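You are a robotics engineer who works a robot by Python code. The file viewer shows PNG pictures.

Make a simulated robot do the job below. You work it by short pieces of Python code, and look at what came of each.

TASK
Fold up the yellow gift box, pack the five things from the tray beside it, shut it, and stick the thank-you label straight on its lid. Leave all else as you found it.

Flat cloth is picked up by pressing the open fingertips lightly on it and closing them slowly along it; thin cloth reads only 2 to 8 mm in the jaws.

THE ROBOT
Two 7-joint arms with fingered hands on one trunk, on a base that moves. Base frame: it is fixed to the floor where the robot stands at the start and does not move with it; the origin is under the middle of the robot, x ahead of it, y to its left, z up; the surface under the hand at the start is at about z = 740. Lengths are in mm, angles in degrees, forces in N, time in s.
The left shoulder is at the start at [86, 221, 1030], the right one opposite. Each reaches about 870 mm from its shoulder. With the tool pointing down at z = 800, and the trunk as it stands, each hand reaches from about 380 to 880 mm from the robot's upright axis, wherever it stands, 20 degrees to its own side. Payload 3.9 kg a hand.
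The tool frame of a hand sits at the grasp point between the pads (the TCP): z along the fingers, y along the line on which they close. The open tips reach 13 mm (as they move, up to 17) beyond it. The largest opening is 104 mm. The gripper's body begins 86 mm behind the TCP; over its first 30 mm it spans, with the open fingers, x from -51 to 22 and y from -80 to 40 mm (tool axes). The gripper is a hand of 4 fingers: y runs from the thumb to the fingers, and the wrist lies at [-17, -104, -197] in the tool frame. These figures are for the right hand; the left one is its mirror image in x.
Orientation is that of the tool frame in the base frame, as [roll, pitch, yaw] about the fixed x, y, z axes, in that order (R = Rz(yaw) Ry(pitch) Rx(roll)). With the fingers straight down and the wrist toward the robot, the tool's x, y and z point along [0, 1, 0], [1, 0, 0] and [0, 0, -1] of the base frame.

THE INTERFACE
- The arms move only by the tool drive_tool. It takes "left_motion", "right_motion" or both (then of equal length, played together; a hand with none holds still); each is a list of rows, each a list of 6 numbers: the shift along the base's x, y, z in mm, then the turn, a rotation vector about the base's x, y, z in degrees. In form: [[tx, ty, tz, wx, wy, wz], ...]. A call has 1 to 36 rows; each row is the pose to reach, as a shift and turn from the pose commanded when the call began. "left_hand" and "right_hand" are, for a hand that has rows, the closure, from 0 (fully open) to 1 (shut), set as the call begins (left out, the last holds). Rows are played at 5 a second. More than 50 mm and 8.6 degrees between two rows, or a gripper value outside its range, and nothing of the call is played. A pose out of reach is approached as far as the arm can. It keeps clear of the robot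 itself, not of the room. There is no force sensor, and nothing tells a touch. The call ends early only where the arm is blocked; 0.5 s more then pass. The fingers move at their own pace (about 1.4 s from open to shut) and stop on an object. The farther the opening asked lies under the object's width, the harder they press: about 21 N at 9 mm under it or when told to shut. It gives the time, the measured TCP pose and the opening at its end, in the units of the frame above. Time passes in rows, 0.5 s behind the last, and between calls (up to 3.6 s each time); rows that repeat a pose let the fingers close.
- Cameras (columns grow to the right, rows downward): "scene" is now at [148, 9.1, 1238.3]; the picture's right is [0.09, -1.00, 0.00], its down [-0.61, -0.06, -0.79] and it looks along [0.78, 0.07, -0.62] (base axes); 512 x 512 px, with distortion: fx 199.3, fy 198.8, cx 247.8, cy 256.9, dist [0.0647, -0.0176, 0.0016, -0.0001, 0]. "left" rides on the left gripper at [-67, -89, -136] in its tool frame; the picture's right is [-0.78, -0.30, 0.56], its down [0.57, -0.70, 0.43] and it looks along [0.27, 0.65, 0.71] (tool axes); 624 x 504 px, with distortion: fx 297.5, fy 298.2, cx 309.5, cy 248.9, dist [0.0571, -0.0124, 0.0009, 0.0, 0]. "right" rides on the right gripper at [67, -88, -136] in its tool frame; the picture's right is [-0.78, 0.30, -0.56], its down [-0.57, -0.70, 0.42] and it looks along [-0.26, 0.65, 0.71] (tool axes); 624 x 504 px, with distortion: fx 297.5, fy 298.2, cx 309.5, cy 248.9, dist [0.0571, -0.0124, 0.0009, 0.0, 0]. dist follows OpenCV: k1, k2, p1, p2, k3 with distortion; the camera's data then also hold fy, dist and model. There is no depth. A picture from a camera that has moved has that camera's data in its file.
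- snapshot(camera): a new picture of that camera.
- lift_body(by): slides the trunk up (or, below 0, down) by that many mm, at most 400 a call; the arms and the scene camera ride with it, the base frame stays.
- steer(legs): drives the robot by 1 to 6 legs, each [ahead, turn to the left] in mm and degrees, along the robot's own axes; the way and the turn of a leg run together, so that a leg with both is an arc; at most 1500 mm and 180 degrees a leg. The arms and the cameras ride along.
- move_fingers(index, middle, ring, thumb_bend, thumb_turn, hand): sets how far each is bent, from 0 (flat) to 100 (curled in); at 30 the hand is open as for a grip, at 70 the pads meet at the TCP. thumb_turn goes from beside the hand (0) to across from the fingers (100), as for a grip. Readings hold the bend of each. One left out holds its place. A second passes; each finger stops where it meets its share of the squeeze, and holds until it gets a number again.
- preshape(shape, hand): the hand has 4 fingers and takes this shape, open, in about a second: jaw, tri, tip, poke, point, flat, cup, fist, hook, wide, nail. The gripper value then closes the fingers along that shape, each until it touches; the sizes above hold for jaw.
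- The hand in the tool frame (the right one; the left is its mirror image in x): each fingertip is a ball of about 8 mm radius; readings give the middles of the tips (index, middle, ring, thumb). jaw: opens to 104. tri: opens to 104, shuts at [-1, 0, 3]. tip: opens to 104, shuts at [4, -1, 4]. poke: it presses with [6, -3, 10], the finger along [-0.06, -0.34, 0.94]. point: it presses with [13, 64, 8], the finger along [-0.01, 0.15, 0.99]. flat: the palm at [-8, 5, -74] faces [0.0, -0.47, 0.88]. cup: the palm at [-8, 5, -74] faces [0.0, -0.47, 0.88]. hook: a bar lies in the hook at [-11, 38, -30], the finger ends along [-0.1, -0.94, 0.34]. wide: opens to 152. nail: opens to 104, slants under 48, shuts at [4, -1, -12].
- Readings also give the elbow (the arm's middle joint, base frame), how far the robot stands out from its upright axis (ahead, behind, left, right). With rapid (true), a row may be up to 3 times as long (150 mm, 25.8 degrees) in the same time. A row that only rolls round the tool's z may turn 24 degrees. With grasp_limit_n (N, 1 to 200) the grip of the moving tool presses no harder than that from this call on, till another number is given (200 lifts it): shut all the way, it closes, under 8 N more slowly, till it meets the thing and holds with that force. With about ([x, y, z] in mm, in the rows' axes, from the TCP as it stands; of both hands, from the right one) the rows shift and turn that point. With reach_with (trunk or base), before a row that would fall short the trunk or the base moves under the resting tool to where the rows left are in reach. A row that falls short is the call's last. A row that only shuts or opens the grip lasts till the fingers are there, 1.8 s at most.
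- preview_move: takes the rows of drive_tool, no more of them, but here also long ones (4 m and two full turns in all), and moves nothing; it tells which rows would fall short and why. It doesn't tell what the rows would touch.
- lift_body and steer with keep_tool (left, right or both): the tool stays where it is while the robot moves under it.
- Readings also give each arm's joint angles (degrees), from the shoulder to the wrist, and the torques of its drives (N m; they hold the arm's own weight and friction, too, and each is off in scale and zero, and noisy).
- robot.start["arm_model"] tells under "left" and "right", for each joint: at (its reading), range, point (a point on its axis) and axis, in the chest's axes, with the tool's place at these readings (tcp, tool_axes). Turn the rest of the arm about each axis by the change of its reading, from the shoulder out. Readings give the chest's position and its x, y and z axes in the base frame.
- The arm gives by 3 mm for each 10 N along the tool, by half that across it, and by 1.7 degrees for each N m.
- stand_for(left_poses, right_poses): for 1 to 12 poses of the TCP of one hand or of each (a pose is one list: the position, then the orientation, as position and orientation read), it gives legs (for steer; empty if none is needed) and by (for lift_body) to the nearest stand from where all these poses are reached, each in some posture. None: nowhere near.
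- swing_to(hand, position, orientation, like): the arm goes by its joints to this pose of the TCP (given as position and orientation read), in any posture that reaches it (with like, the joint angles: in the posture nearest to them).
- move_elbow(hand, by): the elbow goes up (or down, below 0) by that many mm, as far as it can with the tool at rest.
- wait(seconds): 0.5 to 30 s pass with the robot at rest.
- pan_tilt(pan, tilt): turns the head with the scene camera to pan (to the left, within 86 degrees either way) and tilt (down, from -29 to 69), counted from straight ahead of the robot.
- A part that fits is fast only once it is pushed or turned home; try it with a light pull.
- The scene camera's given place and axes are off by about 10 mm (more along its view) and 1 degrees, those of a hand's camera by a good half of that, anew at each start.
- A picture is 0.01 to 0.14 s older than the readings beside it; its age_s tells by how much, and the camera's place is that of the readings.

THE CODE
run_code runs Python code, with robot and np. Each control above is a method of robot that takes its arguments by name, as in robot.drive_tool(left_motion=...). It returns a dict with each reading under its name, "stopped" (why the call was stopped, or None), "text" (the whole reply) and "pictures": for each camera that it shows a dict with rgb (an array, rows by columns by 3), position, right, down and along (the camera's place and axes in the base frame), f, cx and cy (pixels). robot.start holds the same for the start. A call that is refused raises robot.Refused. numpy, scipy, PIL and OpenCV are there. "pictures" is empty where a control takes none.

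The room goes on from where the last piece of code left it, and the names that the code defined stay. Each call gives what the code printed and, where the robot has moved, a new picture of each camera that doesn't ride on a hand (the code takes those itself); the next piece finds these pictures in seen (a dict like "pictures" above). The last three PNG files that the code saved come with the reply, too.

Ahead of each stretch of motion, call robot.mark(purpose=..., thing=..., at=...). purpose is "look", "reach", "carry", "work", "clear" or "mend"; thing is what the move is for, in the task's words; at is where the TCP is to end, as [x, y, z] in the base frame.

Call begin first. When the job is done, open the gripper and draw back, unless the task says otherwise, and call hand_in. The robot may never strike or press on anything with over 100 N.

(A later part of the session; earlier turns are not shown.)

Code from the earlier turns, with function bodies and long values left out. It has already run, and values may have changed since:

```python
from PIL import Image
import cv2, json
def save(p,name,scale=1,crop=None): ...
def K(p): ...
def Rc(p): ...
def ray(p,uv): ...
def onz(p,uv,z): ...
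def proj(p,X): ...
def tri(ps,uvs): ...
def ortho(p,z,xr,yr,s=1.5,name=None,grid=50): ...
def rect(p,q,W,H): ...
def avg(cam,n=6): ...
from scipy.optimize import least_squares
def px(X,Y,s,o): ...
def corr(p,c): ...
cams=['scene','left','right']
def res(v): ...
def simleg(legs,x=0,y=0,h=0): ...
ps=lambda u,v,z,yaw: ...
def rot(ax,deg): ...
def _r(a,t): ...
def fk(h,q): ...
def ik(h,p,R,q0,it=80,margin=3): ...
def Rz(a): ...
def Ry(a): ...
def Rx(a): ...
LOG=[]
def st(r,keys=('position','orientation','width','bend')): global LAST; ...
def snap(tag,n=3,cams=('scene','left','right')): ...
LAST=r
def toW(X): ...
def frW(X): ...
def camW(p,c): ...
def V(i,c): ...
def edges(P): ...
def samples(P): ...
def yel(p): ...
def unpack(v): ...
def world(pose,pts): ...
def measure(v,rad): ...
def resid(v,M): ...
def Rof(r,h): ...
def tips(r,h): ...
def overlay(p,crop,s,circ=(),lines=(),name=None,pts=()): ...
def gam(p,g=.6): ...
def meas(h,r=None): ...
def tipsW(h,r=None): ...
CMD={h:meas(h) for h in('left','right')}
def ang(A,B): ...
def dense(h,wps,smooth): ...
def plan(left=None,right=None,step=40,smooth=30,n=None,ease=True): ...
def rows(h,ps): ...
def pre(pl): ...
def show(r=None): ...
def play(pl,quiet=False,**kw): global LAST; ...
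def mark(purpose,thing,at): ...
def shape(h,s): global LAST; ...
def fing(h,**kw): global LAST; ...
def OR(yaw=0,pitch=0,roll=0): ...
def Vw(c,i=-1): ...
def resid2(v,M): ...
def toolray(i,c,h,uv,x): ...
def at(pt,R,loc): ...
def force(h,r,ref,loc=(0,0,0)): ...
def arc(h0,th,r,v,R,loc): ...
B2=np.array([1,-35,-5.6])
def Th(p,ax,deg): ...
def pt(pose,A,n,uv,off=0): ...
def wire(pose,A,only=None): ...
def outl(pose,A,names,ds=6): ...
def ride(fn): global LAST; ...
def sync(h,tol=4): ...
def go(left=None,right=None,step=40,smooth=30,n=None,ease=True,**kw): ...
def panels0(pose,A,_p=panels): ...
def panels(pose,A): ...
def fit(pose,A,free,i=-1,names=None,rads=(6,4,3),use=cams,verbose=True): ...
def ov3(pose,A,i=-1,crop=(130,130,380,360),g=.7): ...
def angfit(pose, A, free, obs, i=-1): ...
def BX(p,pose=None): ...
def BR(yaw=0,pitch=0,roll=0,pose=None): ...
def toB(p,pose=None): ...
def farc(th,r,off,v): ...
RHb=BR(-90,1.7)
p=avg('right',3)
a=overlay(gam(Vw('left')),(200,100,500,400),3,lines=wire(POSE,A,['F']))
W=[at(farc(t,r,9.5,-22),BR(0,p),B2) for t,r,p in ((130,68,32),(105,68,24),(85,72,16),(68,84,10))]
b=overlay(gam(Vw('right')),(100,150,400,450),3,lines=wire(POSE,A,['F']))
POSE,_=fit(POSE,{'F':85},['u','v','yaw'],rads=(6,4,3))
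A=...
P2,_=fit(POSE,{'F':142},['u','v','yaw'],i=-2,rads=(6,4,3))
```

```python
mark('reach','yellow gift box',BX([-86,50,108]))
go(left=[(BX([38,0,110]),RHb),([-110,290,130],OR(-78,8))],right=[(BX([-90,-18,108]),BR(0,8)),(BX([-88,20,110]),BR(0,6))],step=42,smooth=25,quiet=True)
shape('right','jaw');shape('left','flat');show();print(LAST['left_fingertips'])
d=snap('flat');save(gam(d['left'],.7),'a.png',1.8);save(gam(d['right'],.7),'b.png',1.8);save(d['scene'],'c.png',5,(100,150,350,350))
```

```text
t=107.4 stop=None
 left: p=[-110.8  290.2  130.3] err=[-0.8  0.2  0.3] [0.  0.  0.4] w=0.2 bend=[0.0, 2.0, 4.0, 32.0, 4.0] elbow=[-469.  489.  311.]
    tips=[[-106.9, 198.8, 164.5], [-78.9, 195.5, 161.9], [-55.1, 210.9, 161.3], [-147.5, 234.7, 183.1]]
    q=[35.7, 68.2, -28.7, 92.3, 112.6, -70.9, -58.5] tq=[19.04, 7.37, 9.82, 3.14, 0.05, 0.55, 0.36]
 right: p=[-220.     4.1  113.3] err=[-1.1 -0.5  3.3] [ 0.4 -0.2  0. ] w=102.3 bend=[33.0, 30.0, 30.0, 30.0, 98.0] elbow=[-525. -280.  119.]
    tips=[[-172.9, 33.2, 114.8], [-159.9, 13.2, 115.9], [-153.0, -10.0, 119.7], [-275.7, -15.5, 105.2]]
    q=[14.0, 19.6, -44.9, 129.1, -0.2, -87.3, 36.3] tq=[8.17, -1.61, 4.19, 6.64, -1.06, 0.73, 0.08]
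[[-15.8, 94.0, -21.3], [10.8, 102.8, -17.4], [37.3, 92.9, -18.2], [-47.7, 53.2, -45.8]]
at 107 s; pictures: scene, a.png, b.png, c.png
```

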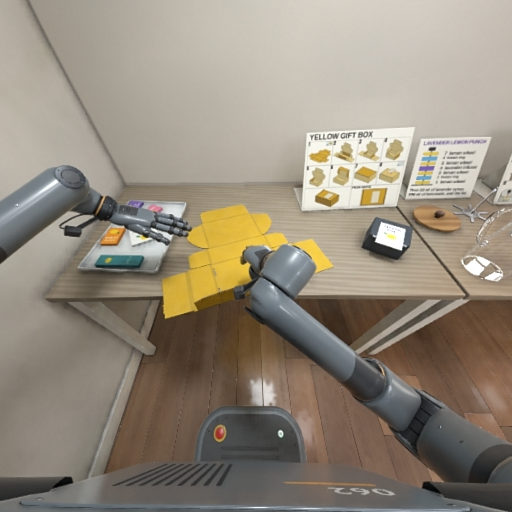

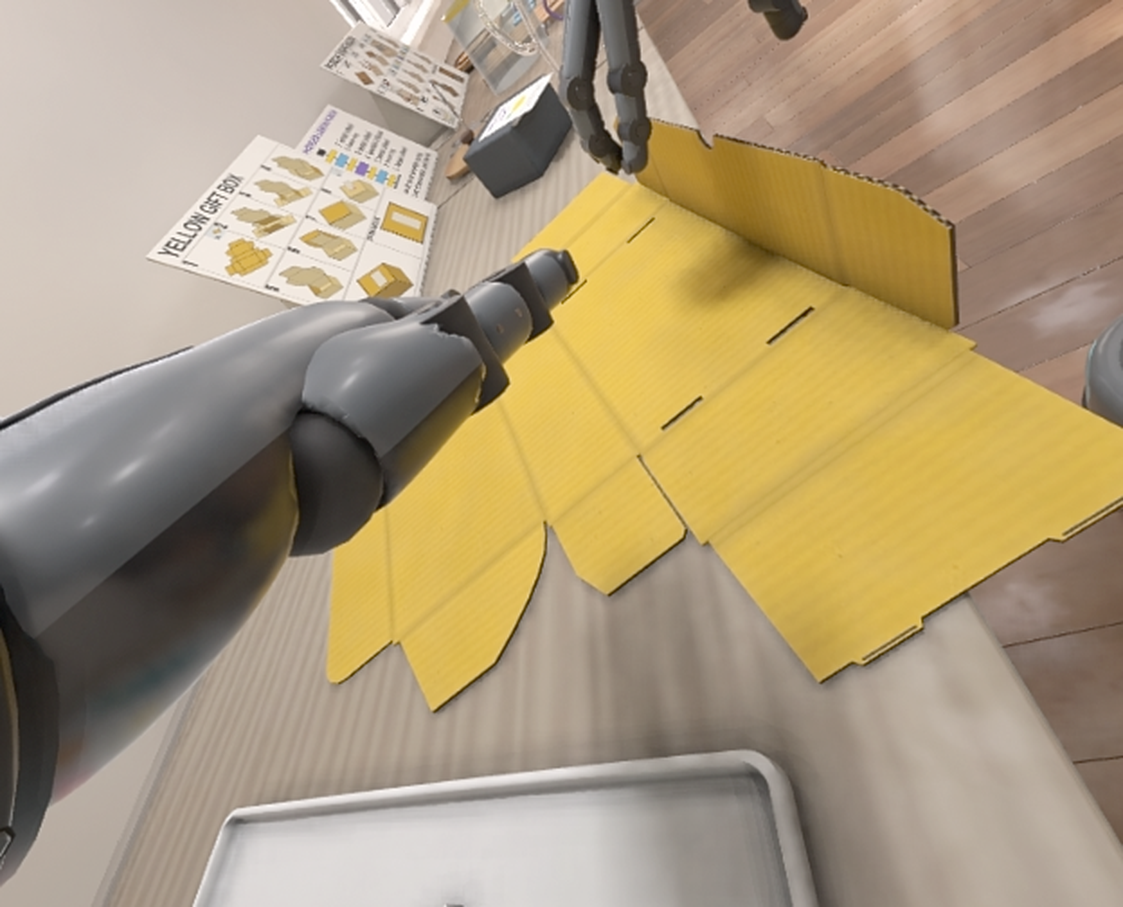

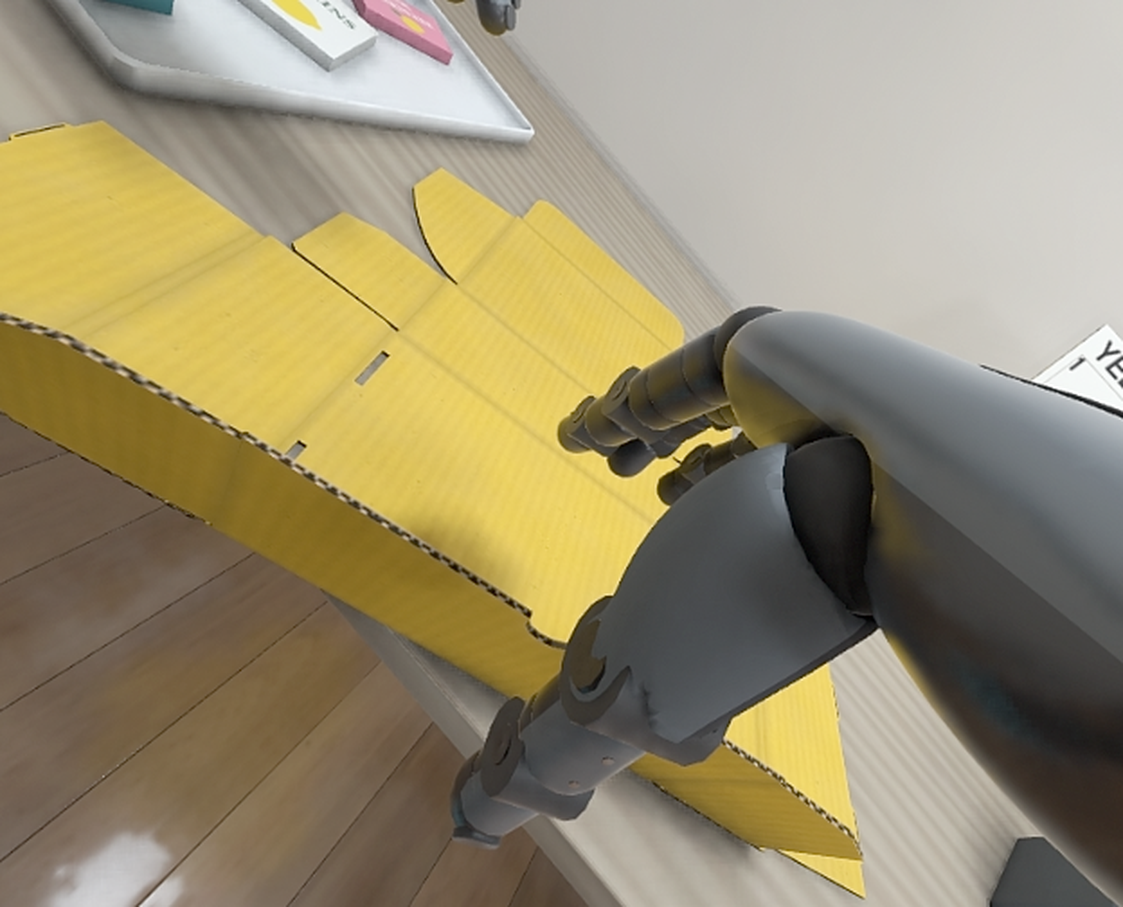

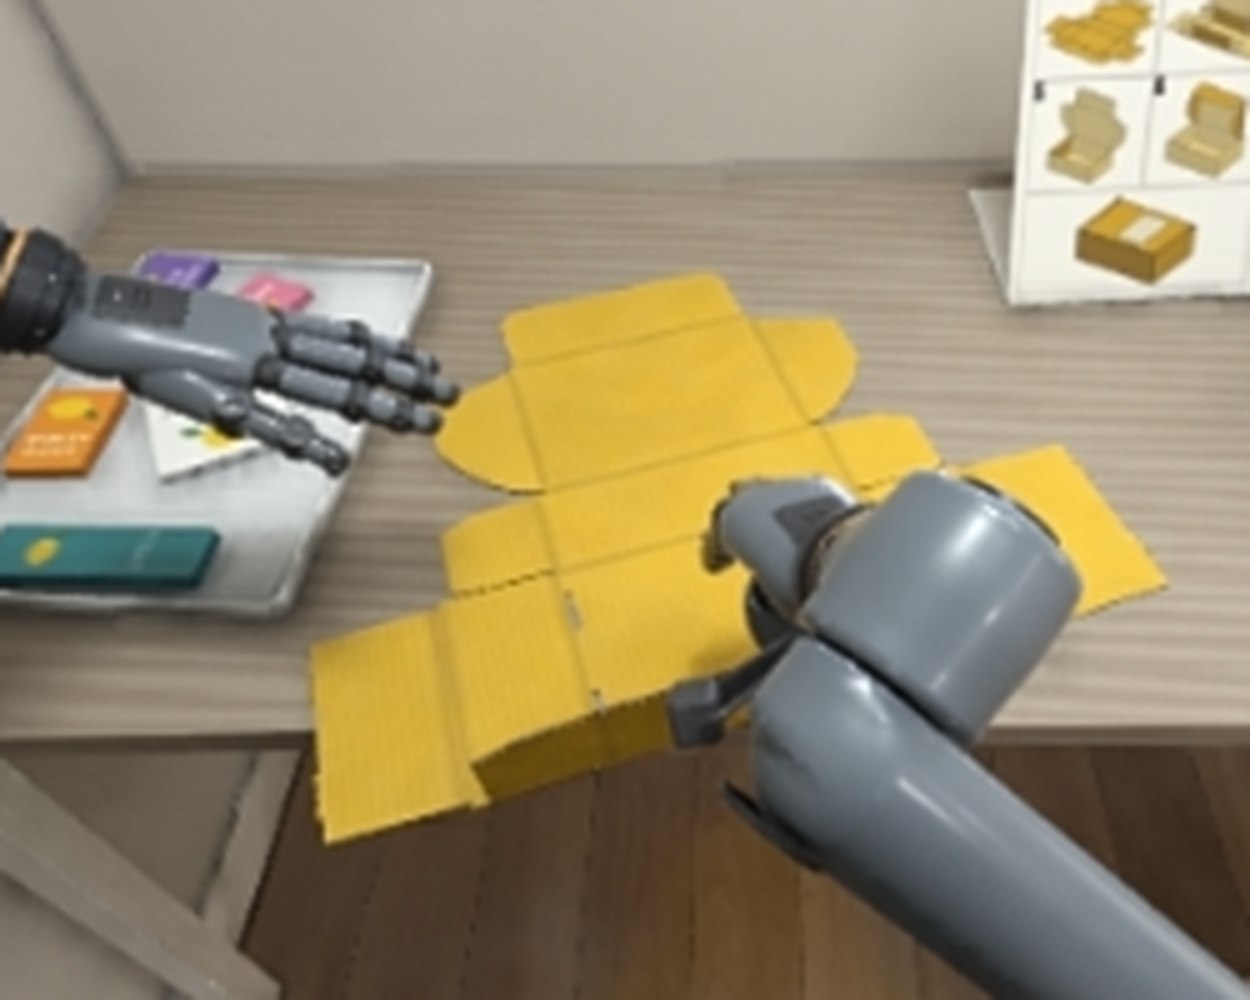

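```python
def kept(fn,keep):
    global LAST
    old={h:CMD[h] for h in keep};ride(fn)
    for h in keep: CMD[h]=(CMD[h][0],old[h][1])
mark('reach','yellow gift box',BX([-86,50,62]))
kept(lambda:robot.steer(legs=[[90,0]],keep_tool='right'),['right'])
d=snap('fwd');POSE,A=fit(POSE,A,['u','v','yaw','F'],rads=(5,3))
go(right=[(BX([-88,50,100]),BR(0,6)),(BX([-86.5,52,60]),BR(0,6))],step=25,smooth=10,right_hand=.5)
d=snap('prepinch');ov3(POSE,A)
```

```text
t=110.5 stop=None
 left: p=[-21.2 291.4 130.6] err=[-0.8  0.2  0.3] [ 0.  -0.1  0.4] w=0.2 bend=[1.0, 0.0, 0.0, 70.0, 0.0] elbow=[-381.  486.  317.]
    tips=[[-17.8, 201.7, 163.1], [11.4, 193.9, 164.6], [36.9, 209.6, 168.4], [-51.0, 234.5, 185.0]]
    q=[35.7, 68.2, -28.7, 92.3, 112.6, -70.9, -58.5] tq=[18.52, 7.95, 9.86, 3.38, 0.01, 0.45, 0.34]
 right: p=[-220.4    3.9  113.4] err=[-1.1 -0.5  3.3] [-0.1  0.2  0. ] w=102.3 bend=[33.0, 30.0, 30.0, 30.0, 98.0] elbow=[-491. -295.  106.]
    tips=[[-173.2, 32.9, 114.4], [-160.3, 13.0, 115.6], [-153.3, -10.2, 119.5], [-276.1, -15.8, 105.8]]
    q=[4.5, 22.8, -55.9, 141.4, -12.0, -92.0, 40.0] tq=[5.68, -2.33, 2.76, 6.6, -1.19, 0.61, 0.09]
chest [-599.2   18.7  381.5] [-102.4, 194.2, 7.5]
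{'u': -127.7, 'v': 14.3, 'yaw': 18.8, 'F': 85.6} {'scene': 325, 'left': 247, 'right': 230} med 0.23
t=111.8 stop=None
 left: p=[-21.1 291.4 130.6] err=[-0.7  0.3  0.3] [ 0.  -0.1  0.4] w=0.2 bend=[1.0, 0.0, 0.0, 70.0, 0.0] elbow=[-381.  486.  317.]
    tips=[[-17.5, 201.9, 164.8], [11.5, 194.0, 164.6], [37.0, 209.7, 168.4], [-50.9, 234.6, 185.0]]
    q=[35.7, 68.2, -28.7, 92.2, 112.6, -70.9, -58.5] tq=[18.37, 7.58, 9.84, 3.35, 0.03, 0.45, 0.34]
 right: p=[-227.3   36.1   61.5] err=[-0.9  0.5  1.5] [-0.1  0.2  0.2] w=50.2 bend=[50.0, 51.0, 50.0, 50.0, 100.0] elbow=[-506. -289.  104.]
    tips=[[-198.9, 56.2, 60.7], [-193.1, 36.7, 60.4], [-185.3, 17.8, 65.1], [-256.3, 26.0, 55.1]]
    q=[2.6, 22.1, -62.1, 133.1, -18.2, -84.4, 45.1] tq=[4.75, -2.0, 2.58, 7.7, -1.2, 0.56, 0.03]
at 112 s; pictures: scene, a.png, b.png, c.png
```

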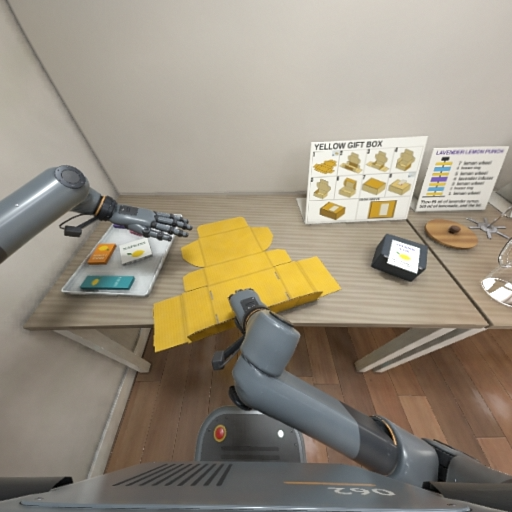

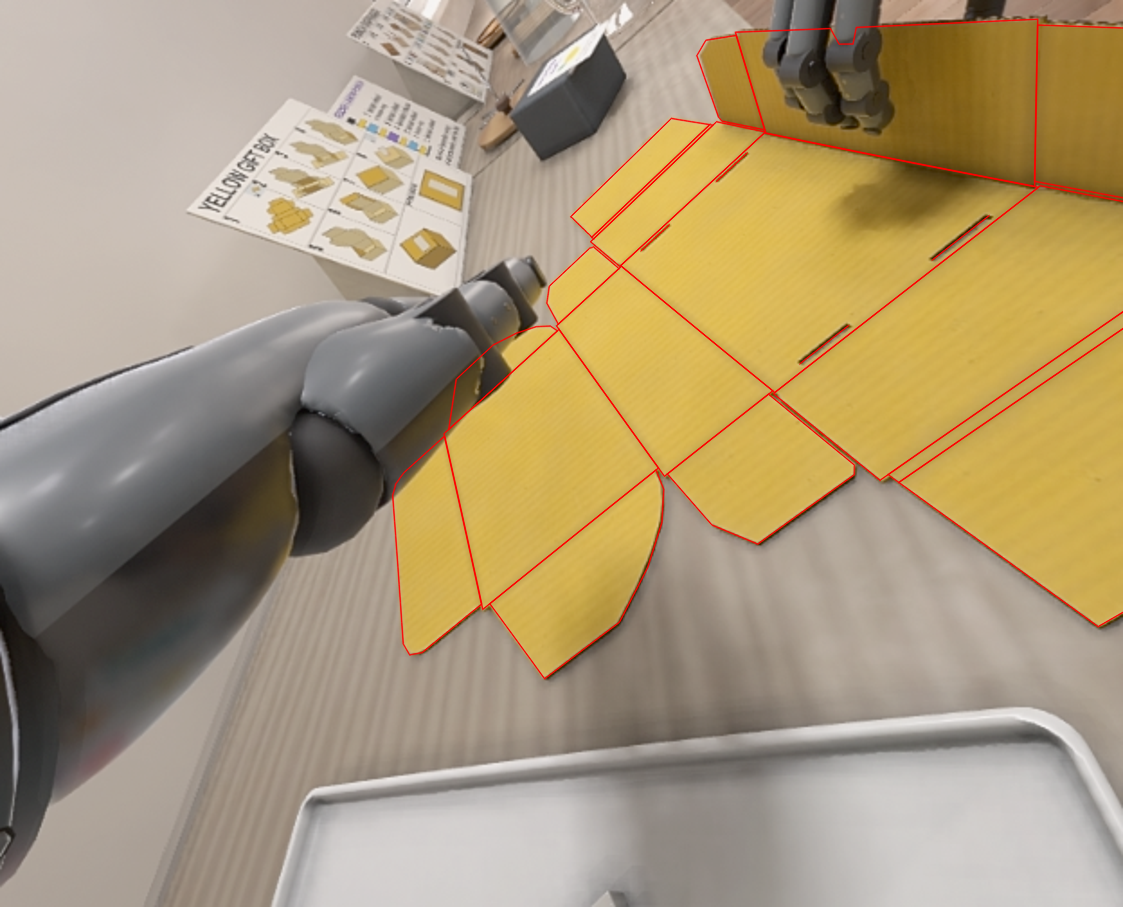

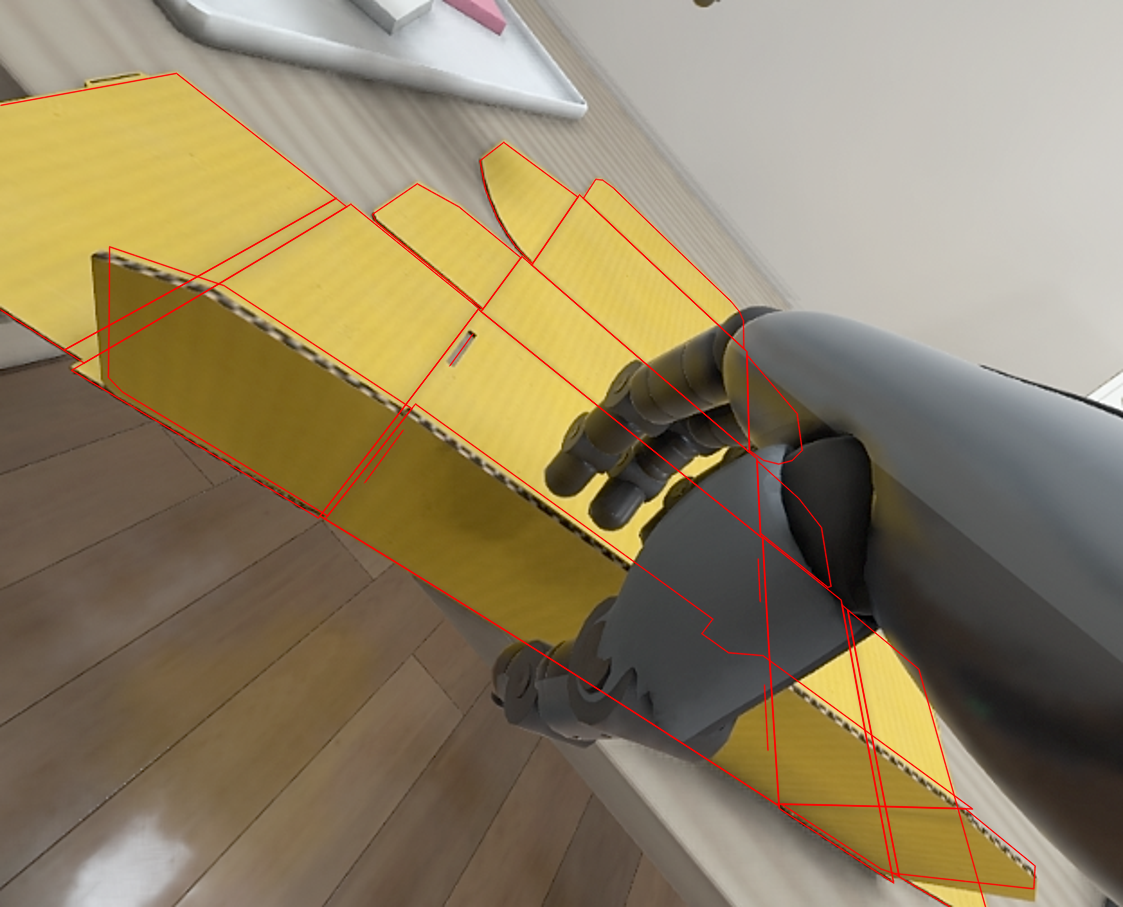

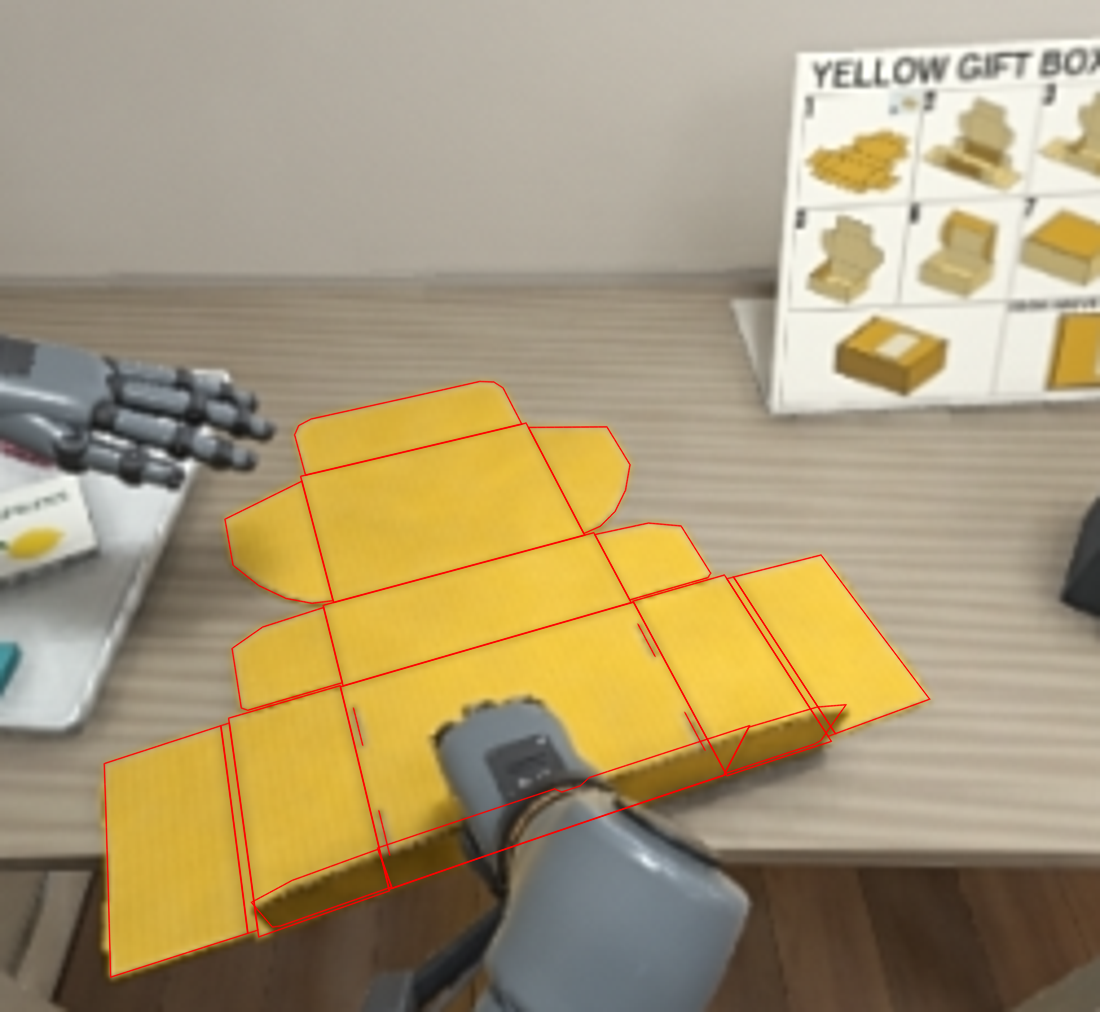

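```python
P1=[-95,-45,32]
Wl=[(BX([-84,52,75]),BR(0,6)),(BX([-70,52,130],[-110,-20,27]),BR(0,0,pose=[0,0,27])),(BX([-15,52,238],P1),BR(0,-12,pose=P1))]
pl=plan(right=Wl,step=22,smooth=30);t=pre(pl);print(t)
if t.startswith('every'):
    mark('work','yellow gift box',Wl[-1][0])
    play({'right':[CMD['right']]},right_hand=1.0)
    play(pl)
    d=snap('lifted');save(gam(d['left'],.7),'a.png',1.8);save(gam(d['right'],.7),'b.png',1.8);save(d['scene'],'c.png',4,(100,130,400,380))
```

```text
every row is in reach
right fingertips at the last pose, as now bent (base frame): [[379.0, 255.0, 970.0], [393.0, 239.0, 970.0], [407.0, 223.0, 974.0], [337.0, 207.0, 985.0]]
t=114.1 stop=None
 left: p=[-21.1 291.4 130.5] err=[-0.7  0.3  0.2] [ 0.  -0.1  0.4] w=0.2 bend=[1.0, 0.0, 0.0, 70.0, 0.0] elbow=[-381.  486.  317.]
    tips=[[-17.7, 201.0, 163.9], [11.5, 194.0, 164.5], [37.0, 209.7, 168.3], [-50.9, 234.6, 184.9]]
    q=[35.7, 68.2, -28.7, 92.3, 112.6, -70.9, -58.5] tq=[18.68, 7.81, 9.8, 3.37, 0.03, 0.4, 0.35]
 right: p=[-227.2   36.    61.6] err=[-0.9  0.4  1.6] [0.  0.2 0.2] w=0.0 bend=[71.0, 71.0, 71.0, 70.0, 100.0] elbow=[-506. -289.  104.]
    tips=[[-223.1, 45.4, 59.4], [-217.5, 27.9, 58.9], [-212.5, 10.1, 61.8], [-235.1, 32.9, 57.5]]
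    q=[2.6, 22.2, -62.0, 133.2, -18.1, -84.4, 45.0] tq=[4.56, -2.02, 2.8, 7.47, -1.36, 0.62, 0.13]
t=117.0 stop=None
 left: p=[-21.  291.4 130.4] err=[-0.6  0.3  0.1] [0.  0.  0.4] w=0.2 bend=[1.0, 0.0, 0.0, 70.0, 0.0] elbow=[-381.  486.  317.]
    tips=[[-17.6, 201.0, 163.8], [11.6, 194.0, 164.4], [37.2, 209.7, 168.1], [-50.7, 234.6, 184.9]]
    q=[35.7, 68.2, -28.7, 92.3, 112.6, -70.9, -58.5] tq=[19.05, 7.68, 9.84, 3.39, 0.03, 0.36, 0.36]
 right: p=[-136.2   -7.7  239.3] err=[-0.9  1.1  1.3] [-0.3  0.1 -0.2] w=0.0 bend=[71.0, 71.0, 71.0, 70.0, 100.0] elbow=[-297. -281.  213.]
    tips=[[-135.1, 1.8, 235.0], [-127.4, -14.1, 234.8], [-116.4, -31.3, 237.9], [-143.3, -12.4, 239.8]]
    q=[44.3, 24.4, -31.7, 127.8, 46.2, -115.4, 38.2] tq=[12.7, 0.8, 6.53, 3.34, -1.04, 0.48, 0.01]
at 117 s; pictures: scene, a.png, b.png, c.png
```

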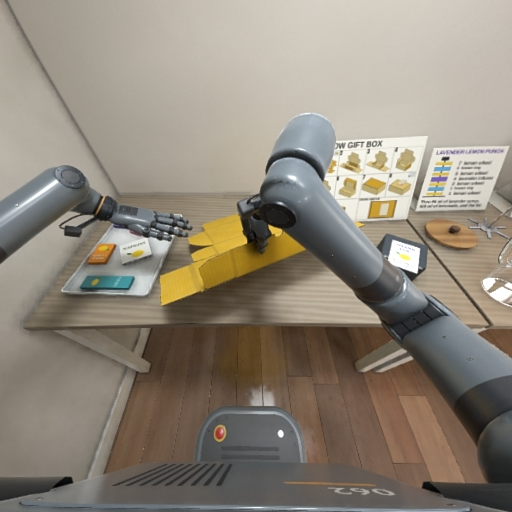

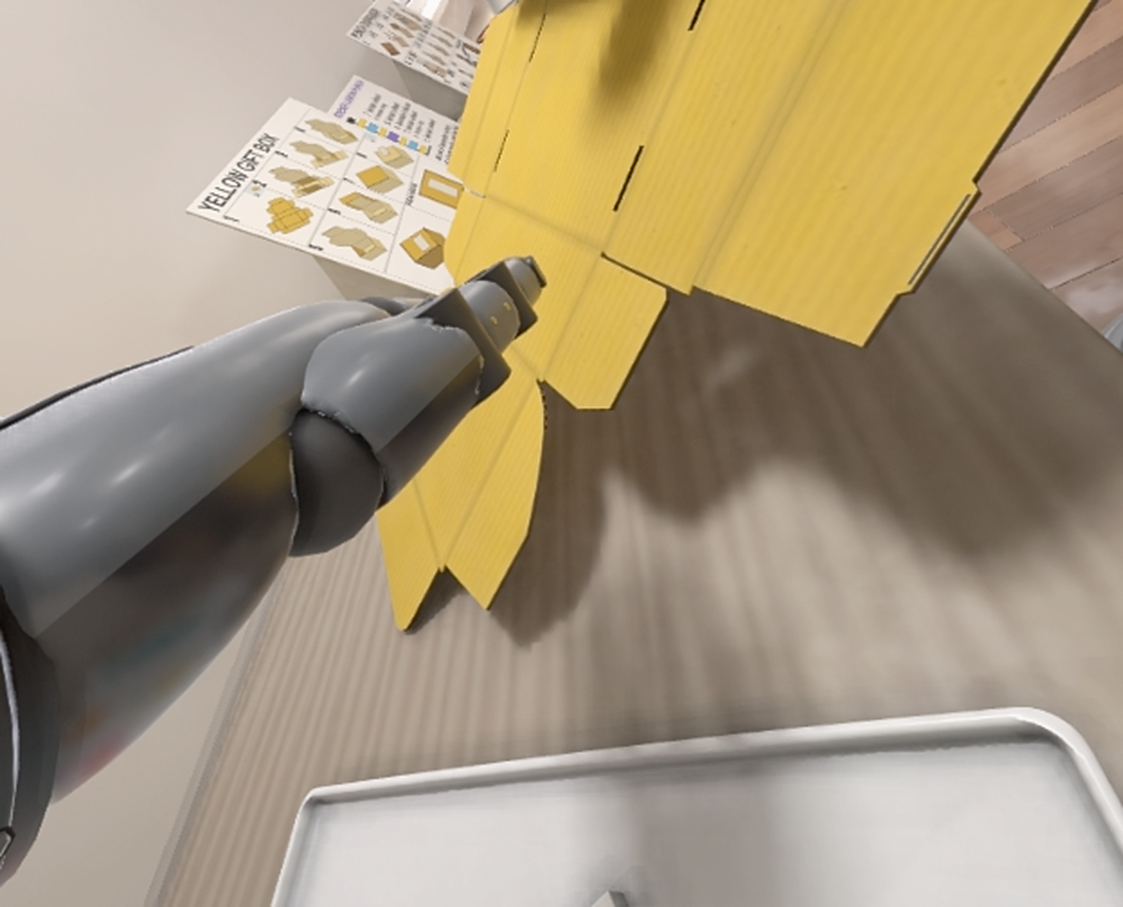

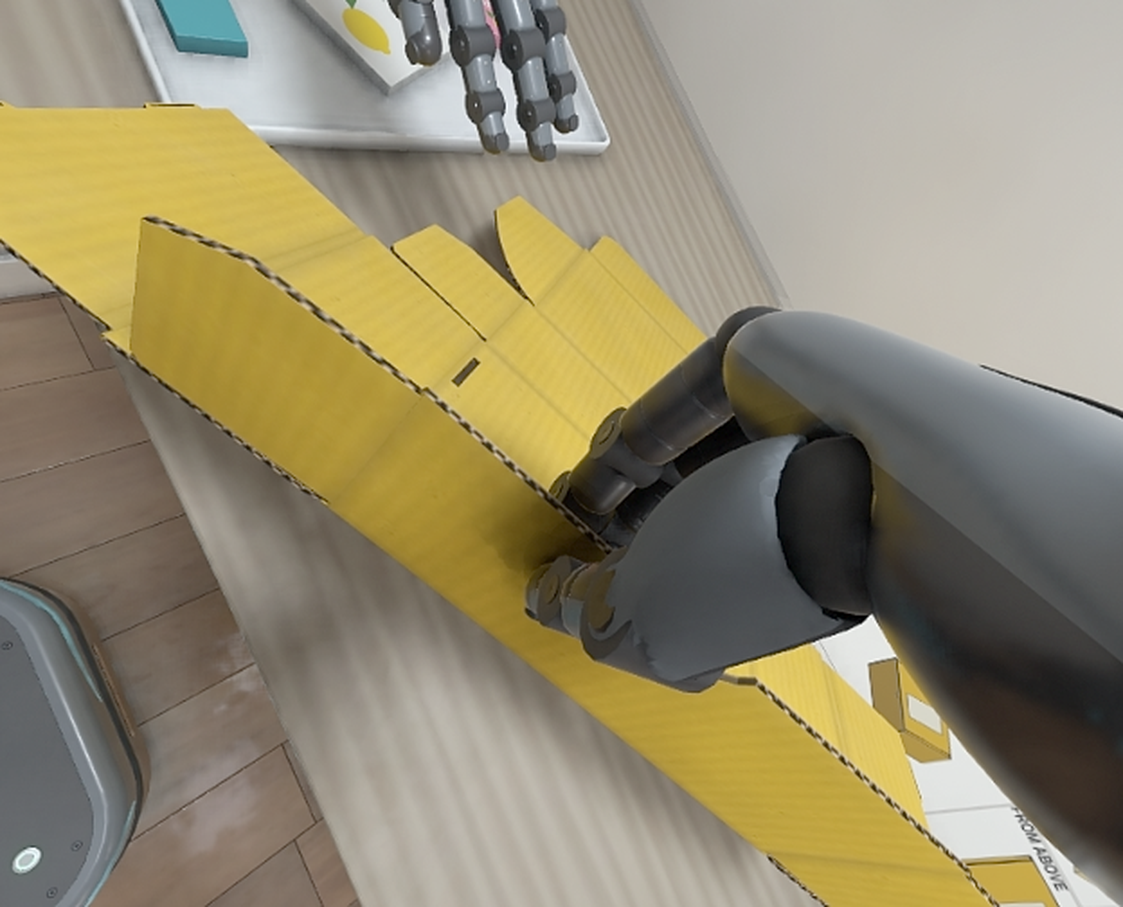

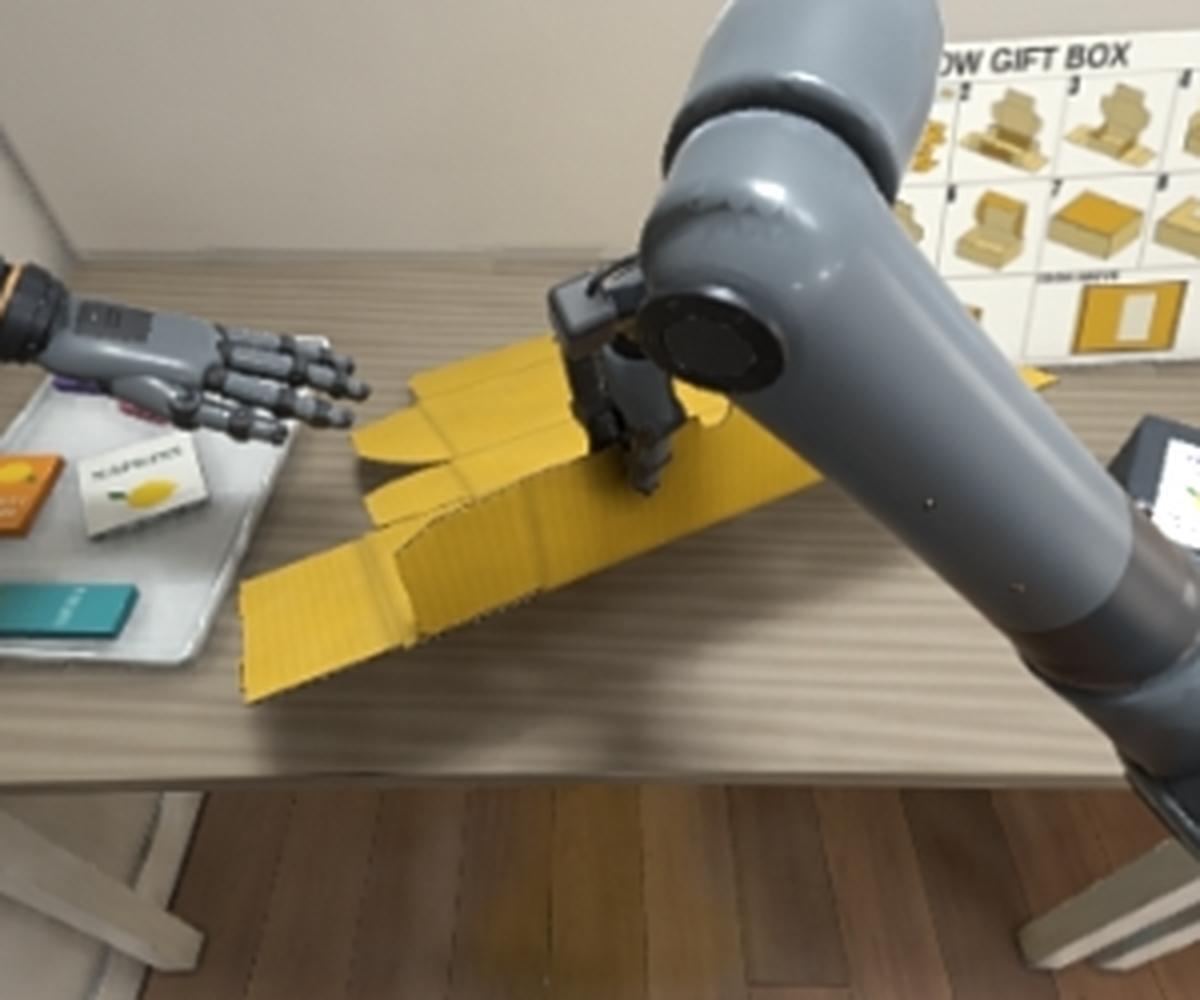

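```python
def ptfit(pose,A,free,obs,i=-1):
    pk=['u','v','yaw','tilt','roll','z'];pose=(list(pose)+[0,0,0])[:6]
    def setv(x):
        p=list(pose);a=dict(A)
        for k,val in zip(free,x):
            if k in pk:p[pk.index(k)]=float(val)
            else:a[k]=float(val)
        return p,a
    x0=np.array([pose[pk.index(k)] if k in pk else A.get(k,0) for k in free],float);C={c:V(i,c) for c in cams}
    def f(x):
        TT=panels(*setv(x))[0]
        return np.r_[np.concatenate([proj(C[c],(TT[n]@[uv[0],uv[1],0,1])[:3])[0]-p for c,n,uv,p in obs]),(x-x0)/40]
    s=least_squares(f,x0,loss='soft_l1');print({k:round(float(a),1) for k,a in zip(free,s.x)},s.fun[:2*len(obs)].round(1));return setv(s.x)
Lx=lambda x,y:px(x,y,1.8,(0,0));Sx=lambda x,y:px(x,y,4,(100,130))
obs=[('left','iL',(73.3,287.6),Lx(864,345)),('left','oL',(80.5,202),Lx(690,292)),('left','eBL',(142,192.2),Lx(612,408)),('left','wL',(282.6,181),Lx(488,609)),('left','L',(314,109.5),Lx(441,570)),('left','B',(160,118),Lx(540,381)),
('right','iL',(73.3,287.6),Lx(230,108)),('right','eBL',(142,192.2),Lx(436,224)),('right','wL',(282.6,181),Lx(517,196)),('right','eFL',(-142,192.2),Lx(148,217)),('right','F',(-160,118),Lx(426,389)),('right','oL',(-80.5,202),Lx(105,334)),
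('scene','iL',(-73.3,287.6),Sx(250,700)),('scene','iL',(73.3,287.6),Sx(243,582)),('scene','iR',(-73.3,-287.6),Sx(1058,380)),('scene','wL',(282.6,181),Sx(352,430))]
PL,AL=ptfit([-60,-20,32,-28,0,140],{'F':84,'B':5,'L':5},['u','v','yaw','tilt','roll','z','F','B','L','oL','oR'],obs)
PL,AL=fit(PL,AL,['u','v','yaw','tilt','roll','z','F','B','L','T','oL','wL','eBL'],rads=(4,3))
ov3(PL,AL,crop=(100,130,400,380))
for n,uv in [('wL',(282.6,181)),('wL',(227,181)),('wL',(198,164)),('L',(240,109)),('L',(200,60)),('L',(160,109)),('eBL',(142,192)),('eBL',(86,192)),('iL',(73,287)),('T',(389,86)),('T',(389,-86)),('iR',(73,-287))]:
    x=pt(PL,AL,n,uv);print(n,uv,x.round(),toB(x,P1).round())
```

```text
{'u': -62.3, 'v': -30.6, 'yaw': 25.8, 'tilt': -25.5, 'roll': -0.7, 'z': 146.1, 'F': 77.4, 'B': 5.1, 'L': -1.1, 'oL': 1.2, 'oR': -1.9} [-0.1 -0.5 -0.5  0.8 -0.1 -0.1  0.   0.5  0.1 -0.4 -0.  -0.5 -1.1  0.  -0.5  0.4  0.9  0.1  0.3 -0.2 -0.5  0.1  0.6  0.1 -1.2  0.5 -0.4  0.5  0.2  0.  -0.7
  1.4]
{'u': -63.3, 'v': -30.3, 'yaw': 25.4, 'tilt': -24.4, 'roll': -1.2, 'z': 146.1, 'F': 77.1, 'B': 1.9, 'L': 1.9, 'T': -0.9, 'oL': 1.9, 'wL': 2.4, 'eBL': 2.9} {'scene': 228, 'left': 169, 'right': 213} med 0.32
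wL (282.6, 181) [ 94. 245.  40.] [315. 146.  40.]
wL (227, 181) [ 48. 223.  60.] [263. 152.  60.]
wL (198, 164) [ 30. 196.  70.] [234. 138.  70.]
L (240, 109) [ 89. 163.  54.] [266.  79.  54.]
L (200, 60) [ 77. 103.  69.] [224.  34.  69.]
L (160, 109) [ 21. 131.  82.] [192.  87.  82.]
eBL (142, 192) [-29. 199.  91.] [186. 172.  91.]
eBL (86, 192) [-75. 177. 112.] [134. 177. 112.]
iL (73, 287) [-127.  257.  117.] [133. 273. 117.]
T (389, 86) [225. 202.   1.] [402.  40.   1.]
T (389, -86) [300.  48.   4.] [ 384. -131.    4.]
iR (73, -287) [ 120. -261.  118.] [  68. -297.  118.]
at 117 s; pictures: a.png, b.png, c.png
```

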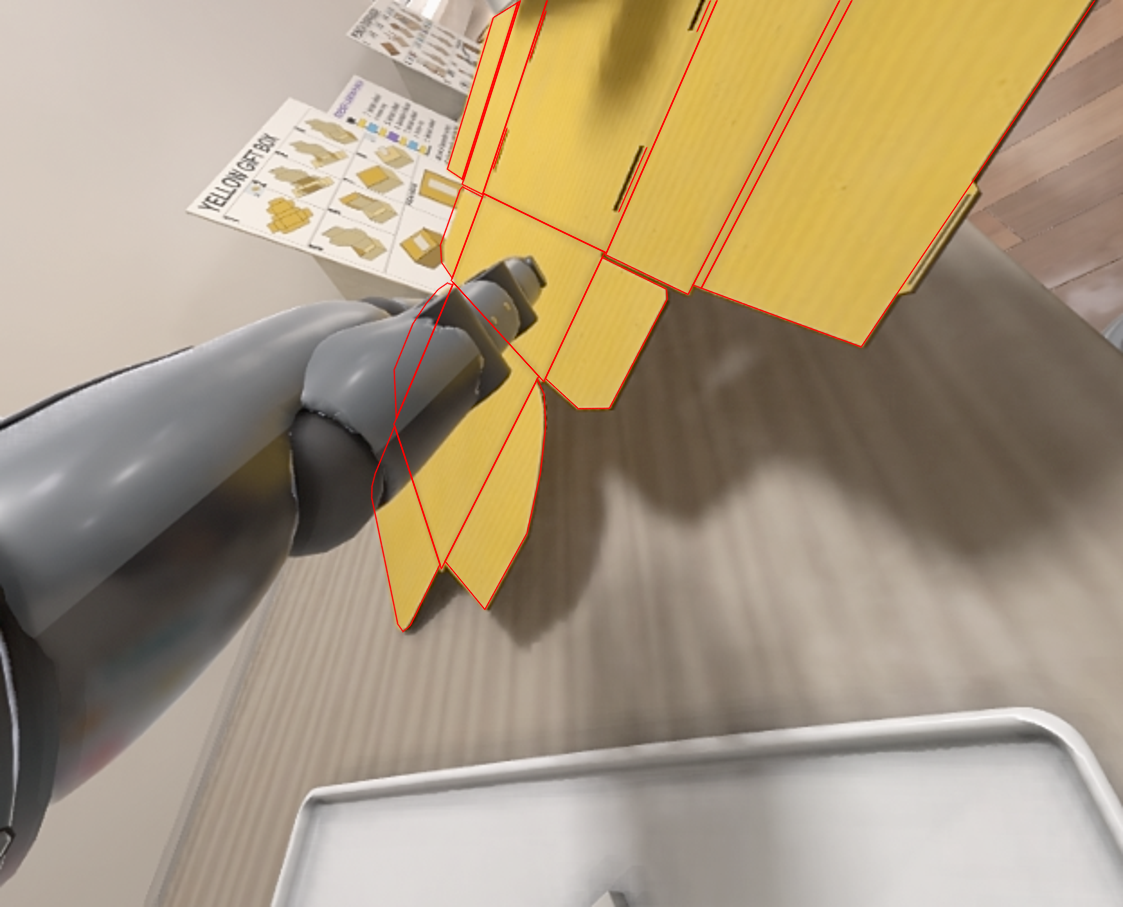

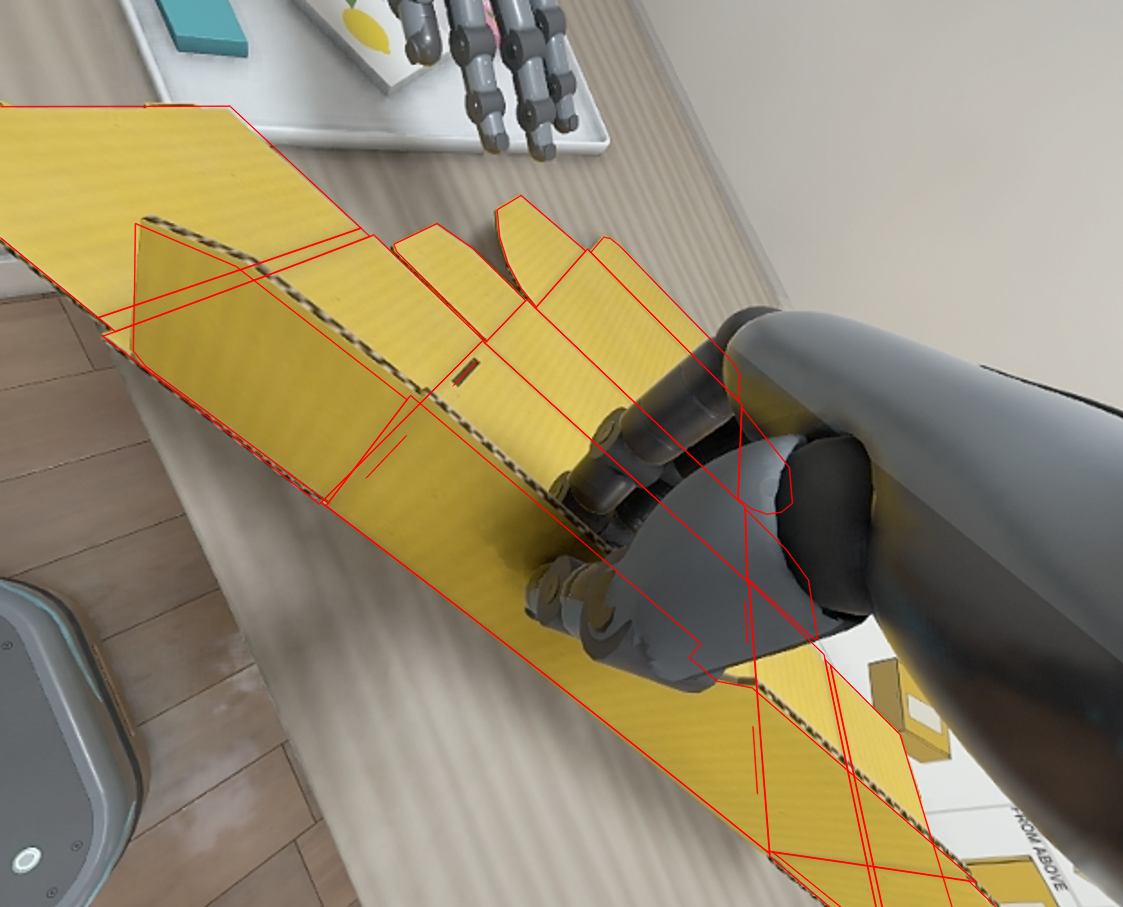

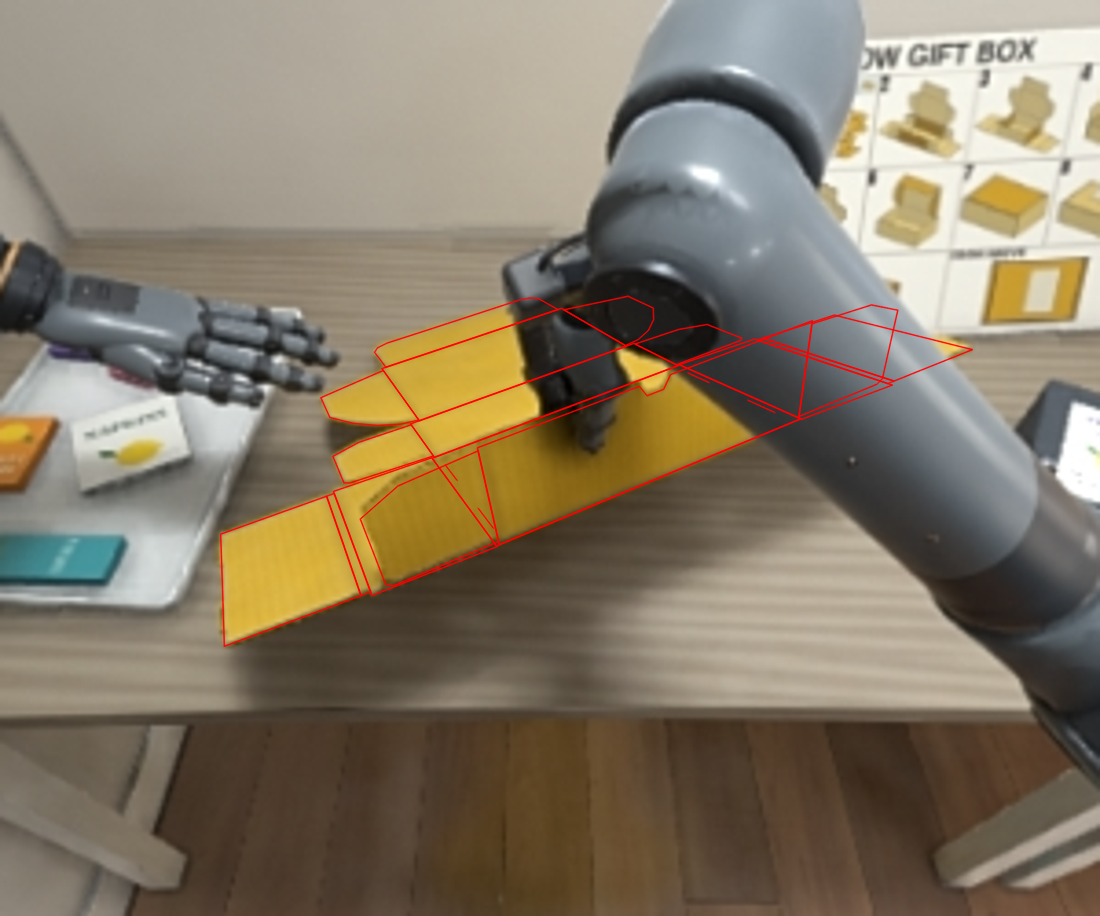

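```python
def sideview(i,c,h,x,name,yr=(-190,130),zr=(-260,30),s=3.5):
    p=gam(V(i,c),.7);t,R=meas(h,LOG[i]['r']);ys=np.arange(yr[0],yr[1],1/s);zs=np.arange(zr[0],zr[1],1/s);Y,Z=np.meshgrid(ys,zs)
    uv=proj(p,t+np.c_[np.full(Y.size,x),Y.ravel(),Z.ravel()]@R.T).astype(np.float32)
    im=cv2.remap(p['rgb'],uv[:,0].reshape(Y.shape),uv[:,1].reshape(Y.shape),cv2.INTER_CUBIC)
    for y in range(-180,130,20):u=int((y-yr[0])*s);cv2.line(im,(u,0),(u,im.shape[0]),(0,0,255),1);cv2.putText(im,str(y),(u+2,12),0,.45,(255,0,0),1)
    for z in range(-260,30,20):u=int((z-zr[0])*s);cv2.line(im,(0,u),(im.shape[1],u),(0,0,255),1);cv2.putText(im,str(z),(2,u-2),0,.45,(255,0,0),1)
    Image.fromarray(im).save(name)
iF=[i for i,l in enumerate(LOG) if l['tag']=='F2start'][0];sideview(iF,'right','left',-3,'a.png')
print((np.linalg.inv(panels(PL,AL)[0]['F'])@np.r_[meas('right')[0],1]).round(1))
P1=[-89,-42,25.5];LI=np.array([-15.8,94.5,-20.5])
RLf=BR(-95,17,pose=P1)
Wl=[at(BX([200,240,140],P1),RLf,LI),at(BX([198,228,16],P1),RLf,LI),at(BX([192,62,14],P1),RLf,LI)]
mark('reach','yellow gift box',Wl[-1][0])
go(left=Wl,step=30,smooth=20)
d=snap('underL');save(gam(d['left'],.7),'b.png',1.8);save(d['scene'],'c.png',4,(100,130,400,380))
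```

```text
[-141.4   50.4    4.5    1. ]
t=120.4 stop=None
 left: p=[ 44.8 180.6 -32.6] err=[ 1.9 -0.6  0.7] [0.1 0.1 0.5] w=0.2 bend=[1.0, 0.0, 0.0, 70.0, 0.0] elbow=[-327.  395.  230.]
    tips=[[60.2, 98.1, 14.7], [89.4, 95.2, 16.7], [112.2, 113.4, 18.6], [20.8, 128.4, 28.9]]
    q=[37.8, 41.8, -38.6, 69.0, 104.3, -52.1, -67.2] tq=[21.46, 5.76, 7.9, 6.37, 0.12, 0.52, 0.31]
 right: p=[-136.8   -8.7  240.3] err=[-1.5  0.2  2.3] [-0.2 -0.  -0.1] w=0.0 bend=[70.0, 71.0, 72.0, 70.0, 100.0] elbow=[-298. -281.  215.]
    tips=[[-134.4, 0.9, 234.8], [-128.0, -15.0, 235.8], [-120.1, -33.6, 240.8], [-142.9, -11.9, 239.6]]
    q=[44.2, 24.4, -31.7, 127.7, 46.1, -115.1, 37.9] tq=[12.82, 1.14, 6.27, 3.59, -0.71, 0.47, -0.05]
at 120 s; pictures: scene, a.png, b.png, c.png
```

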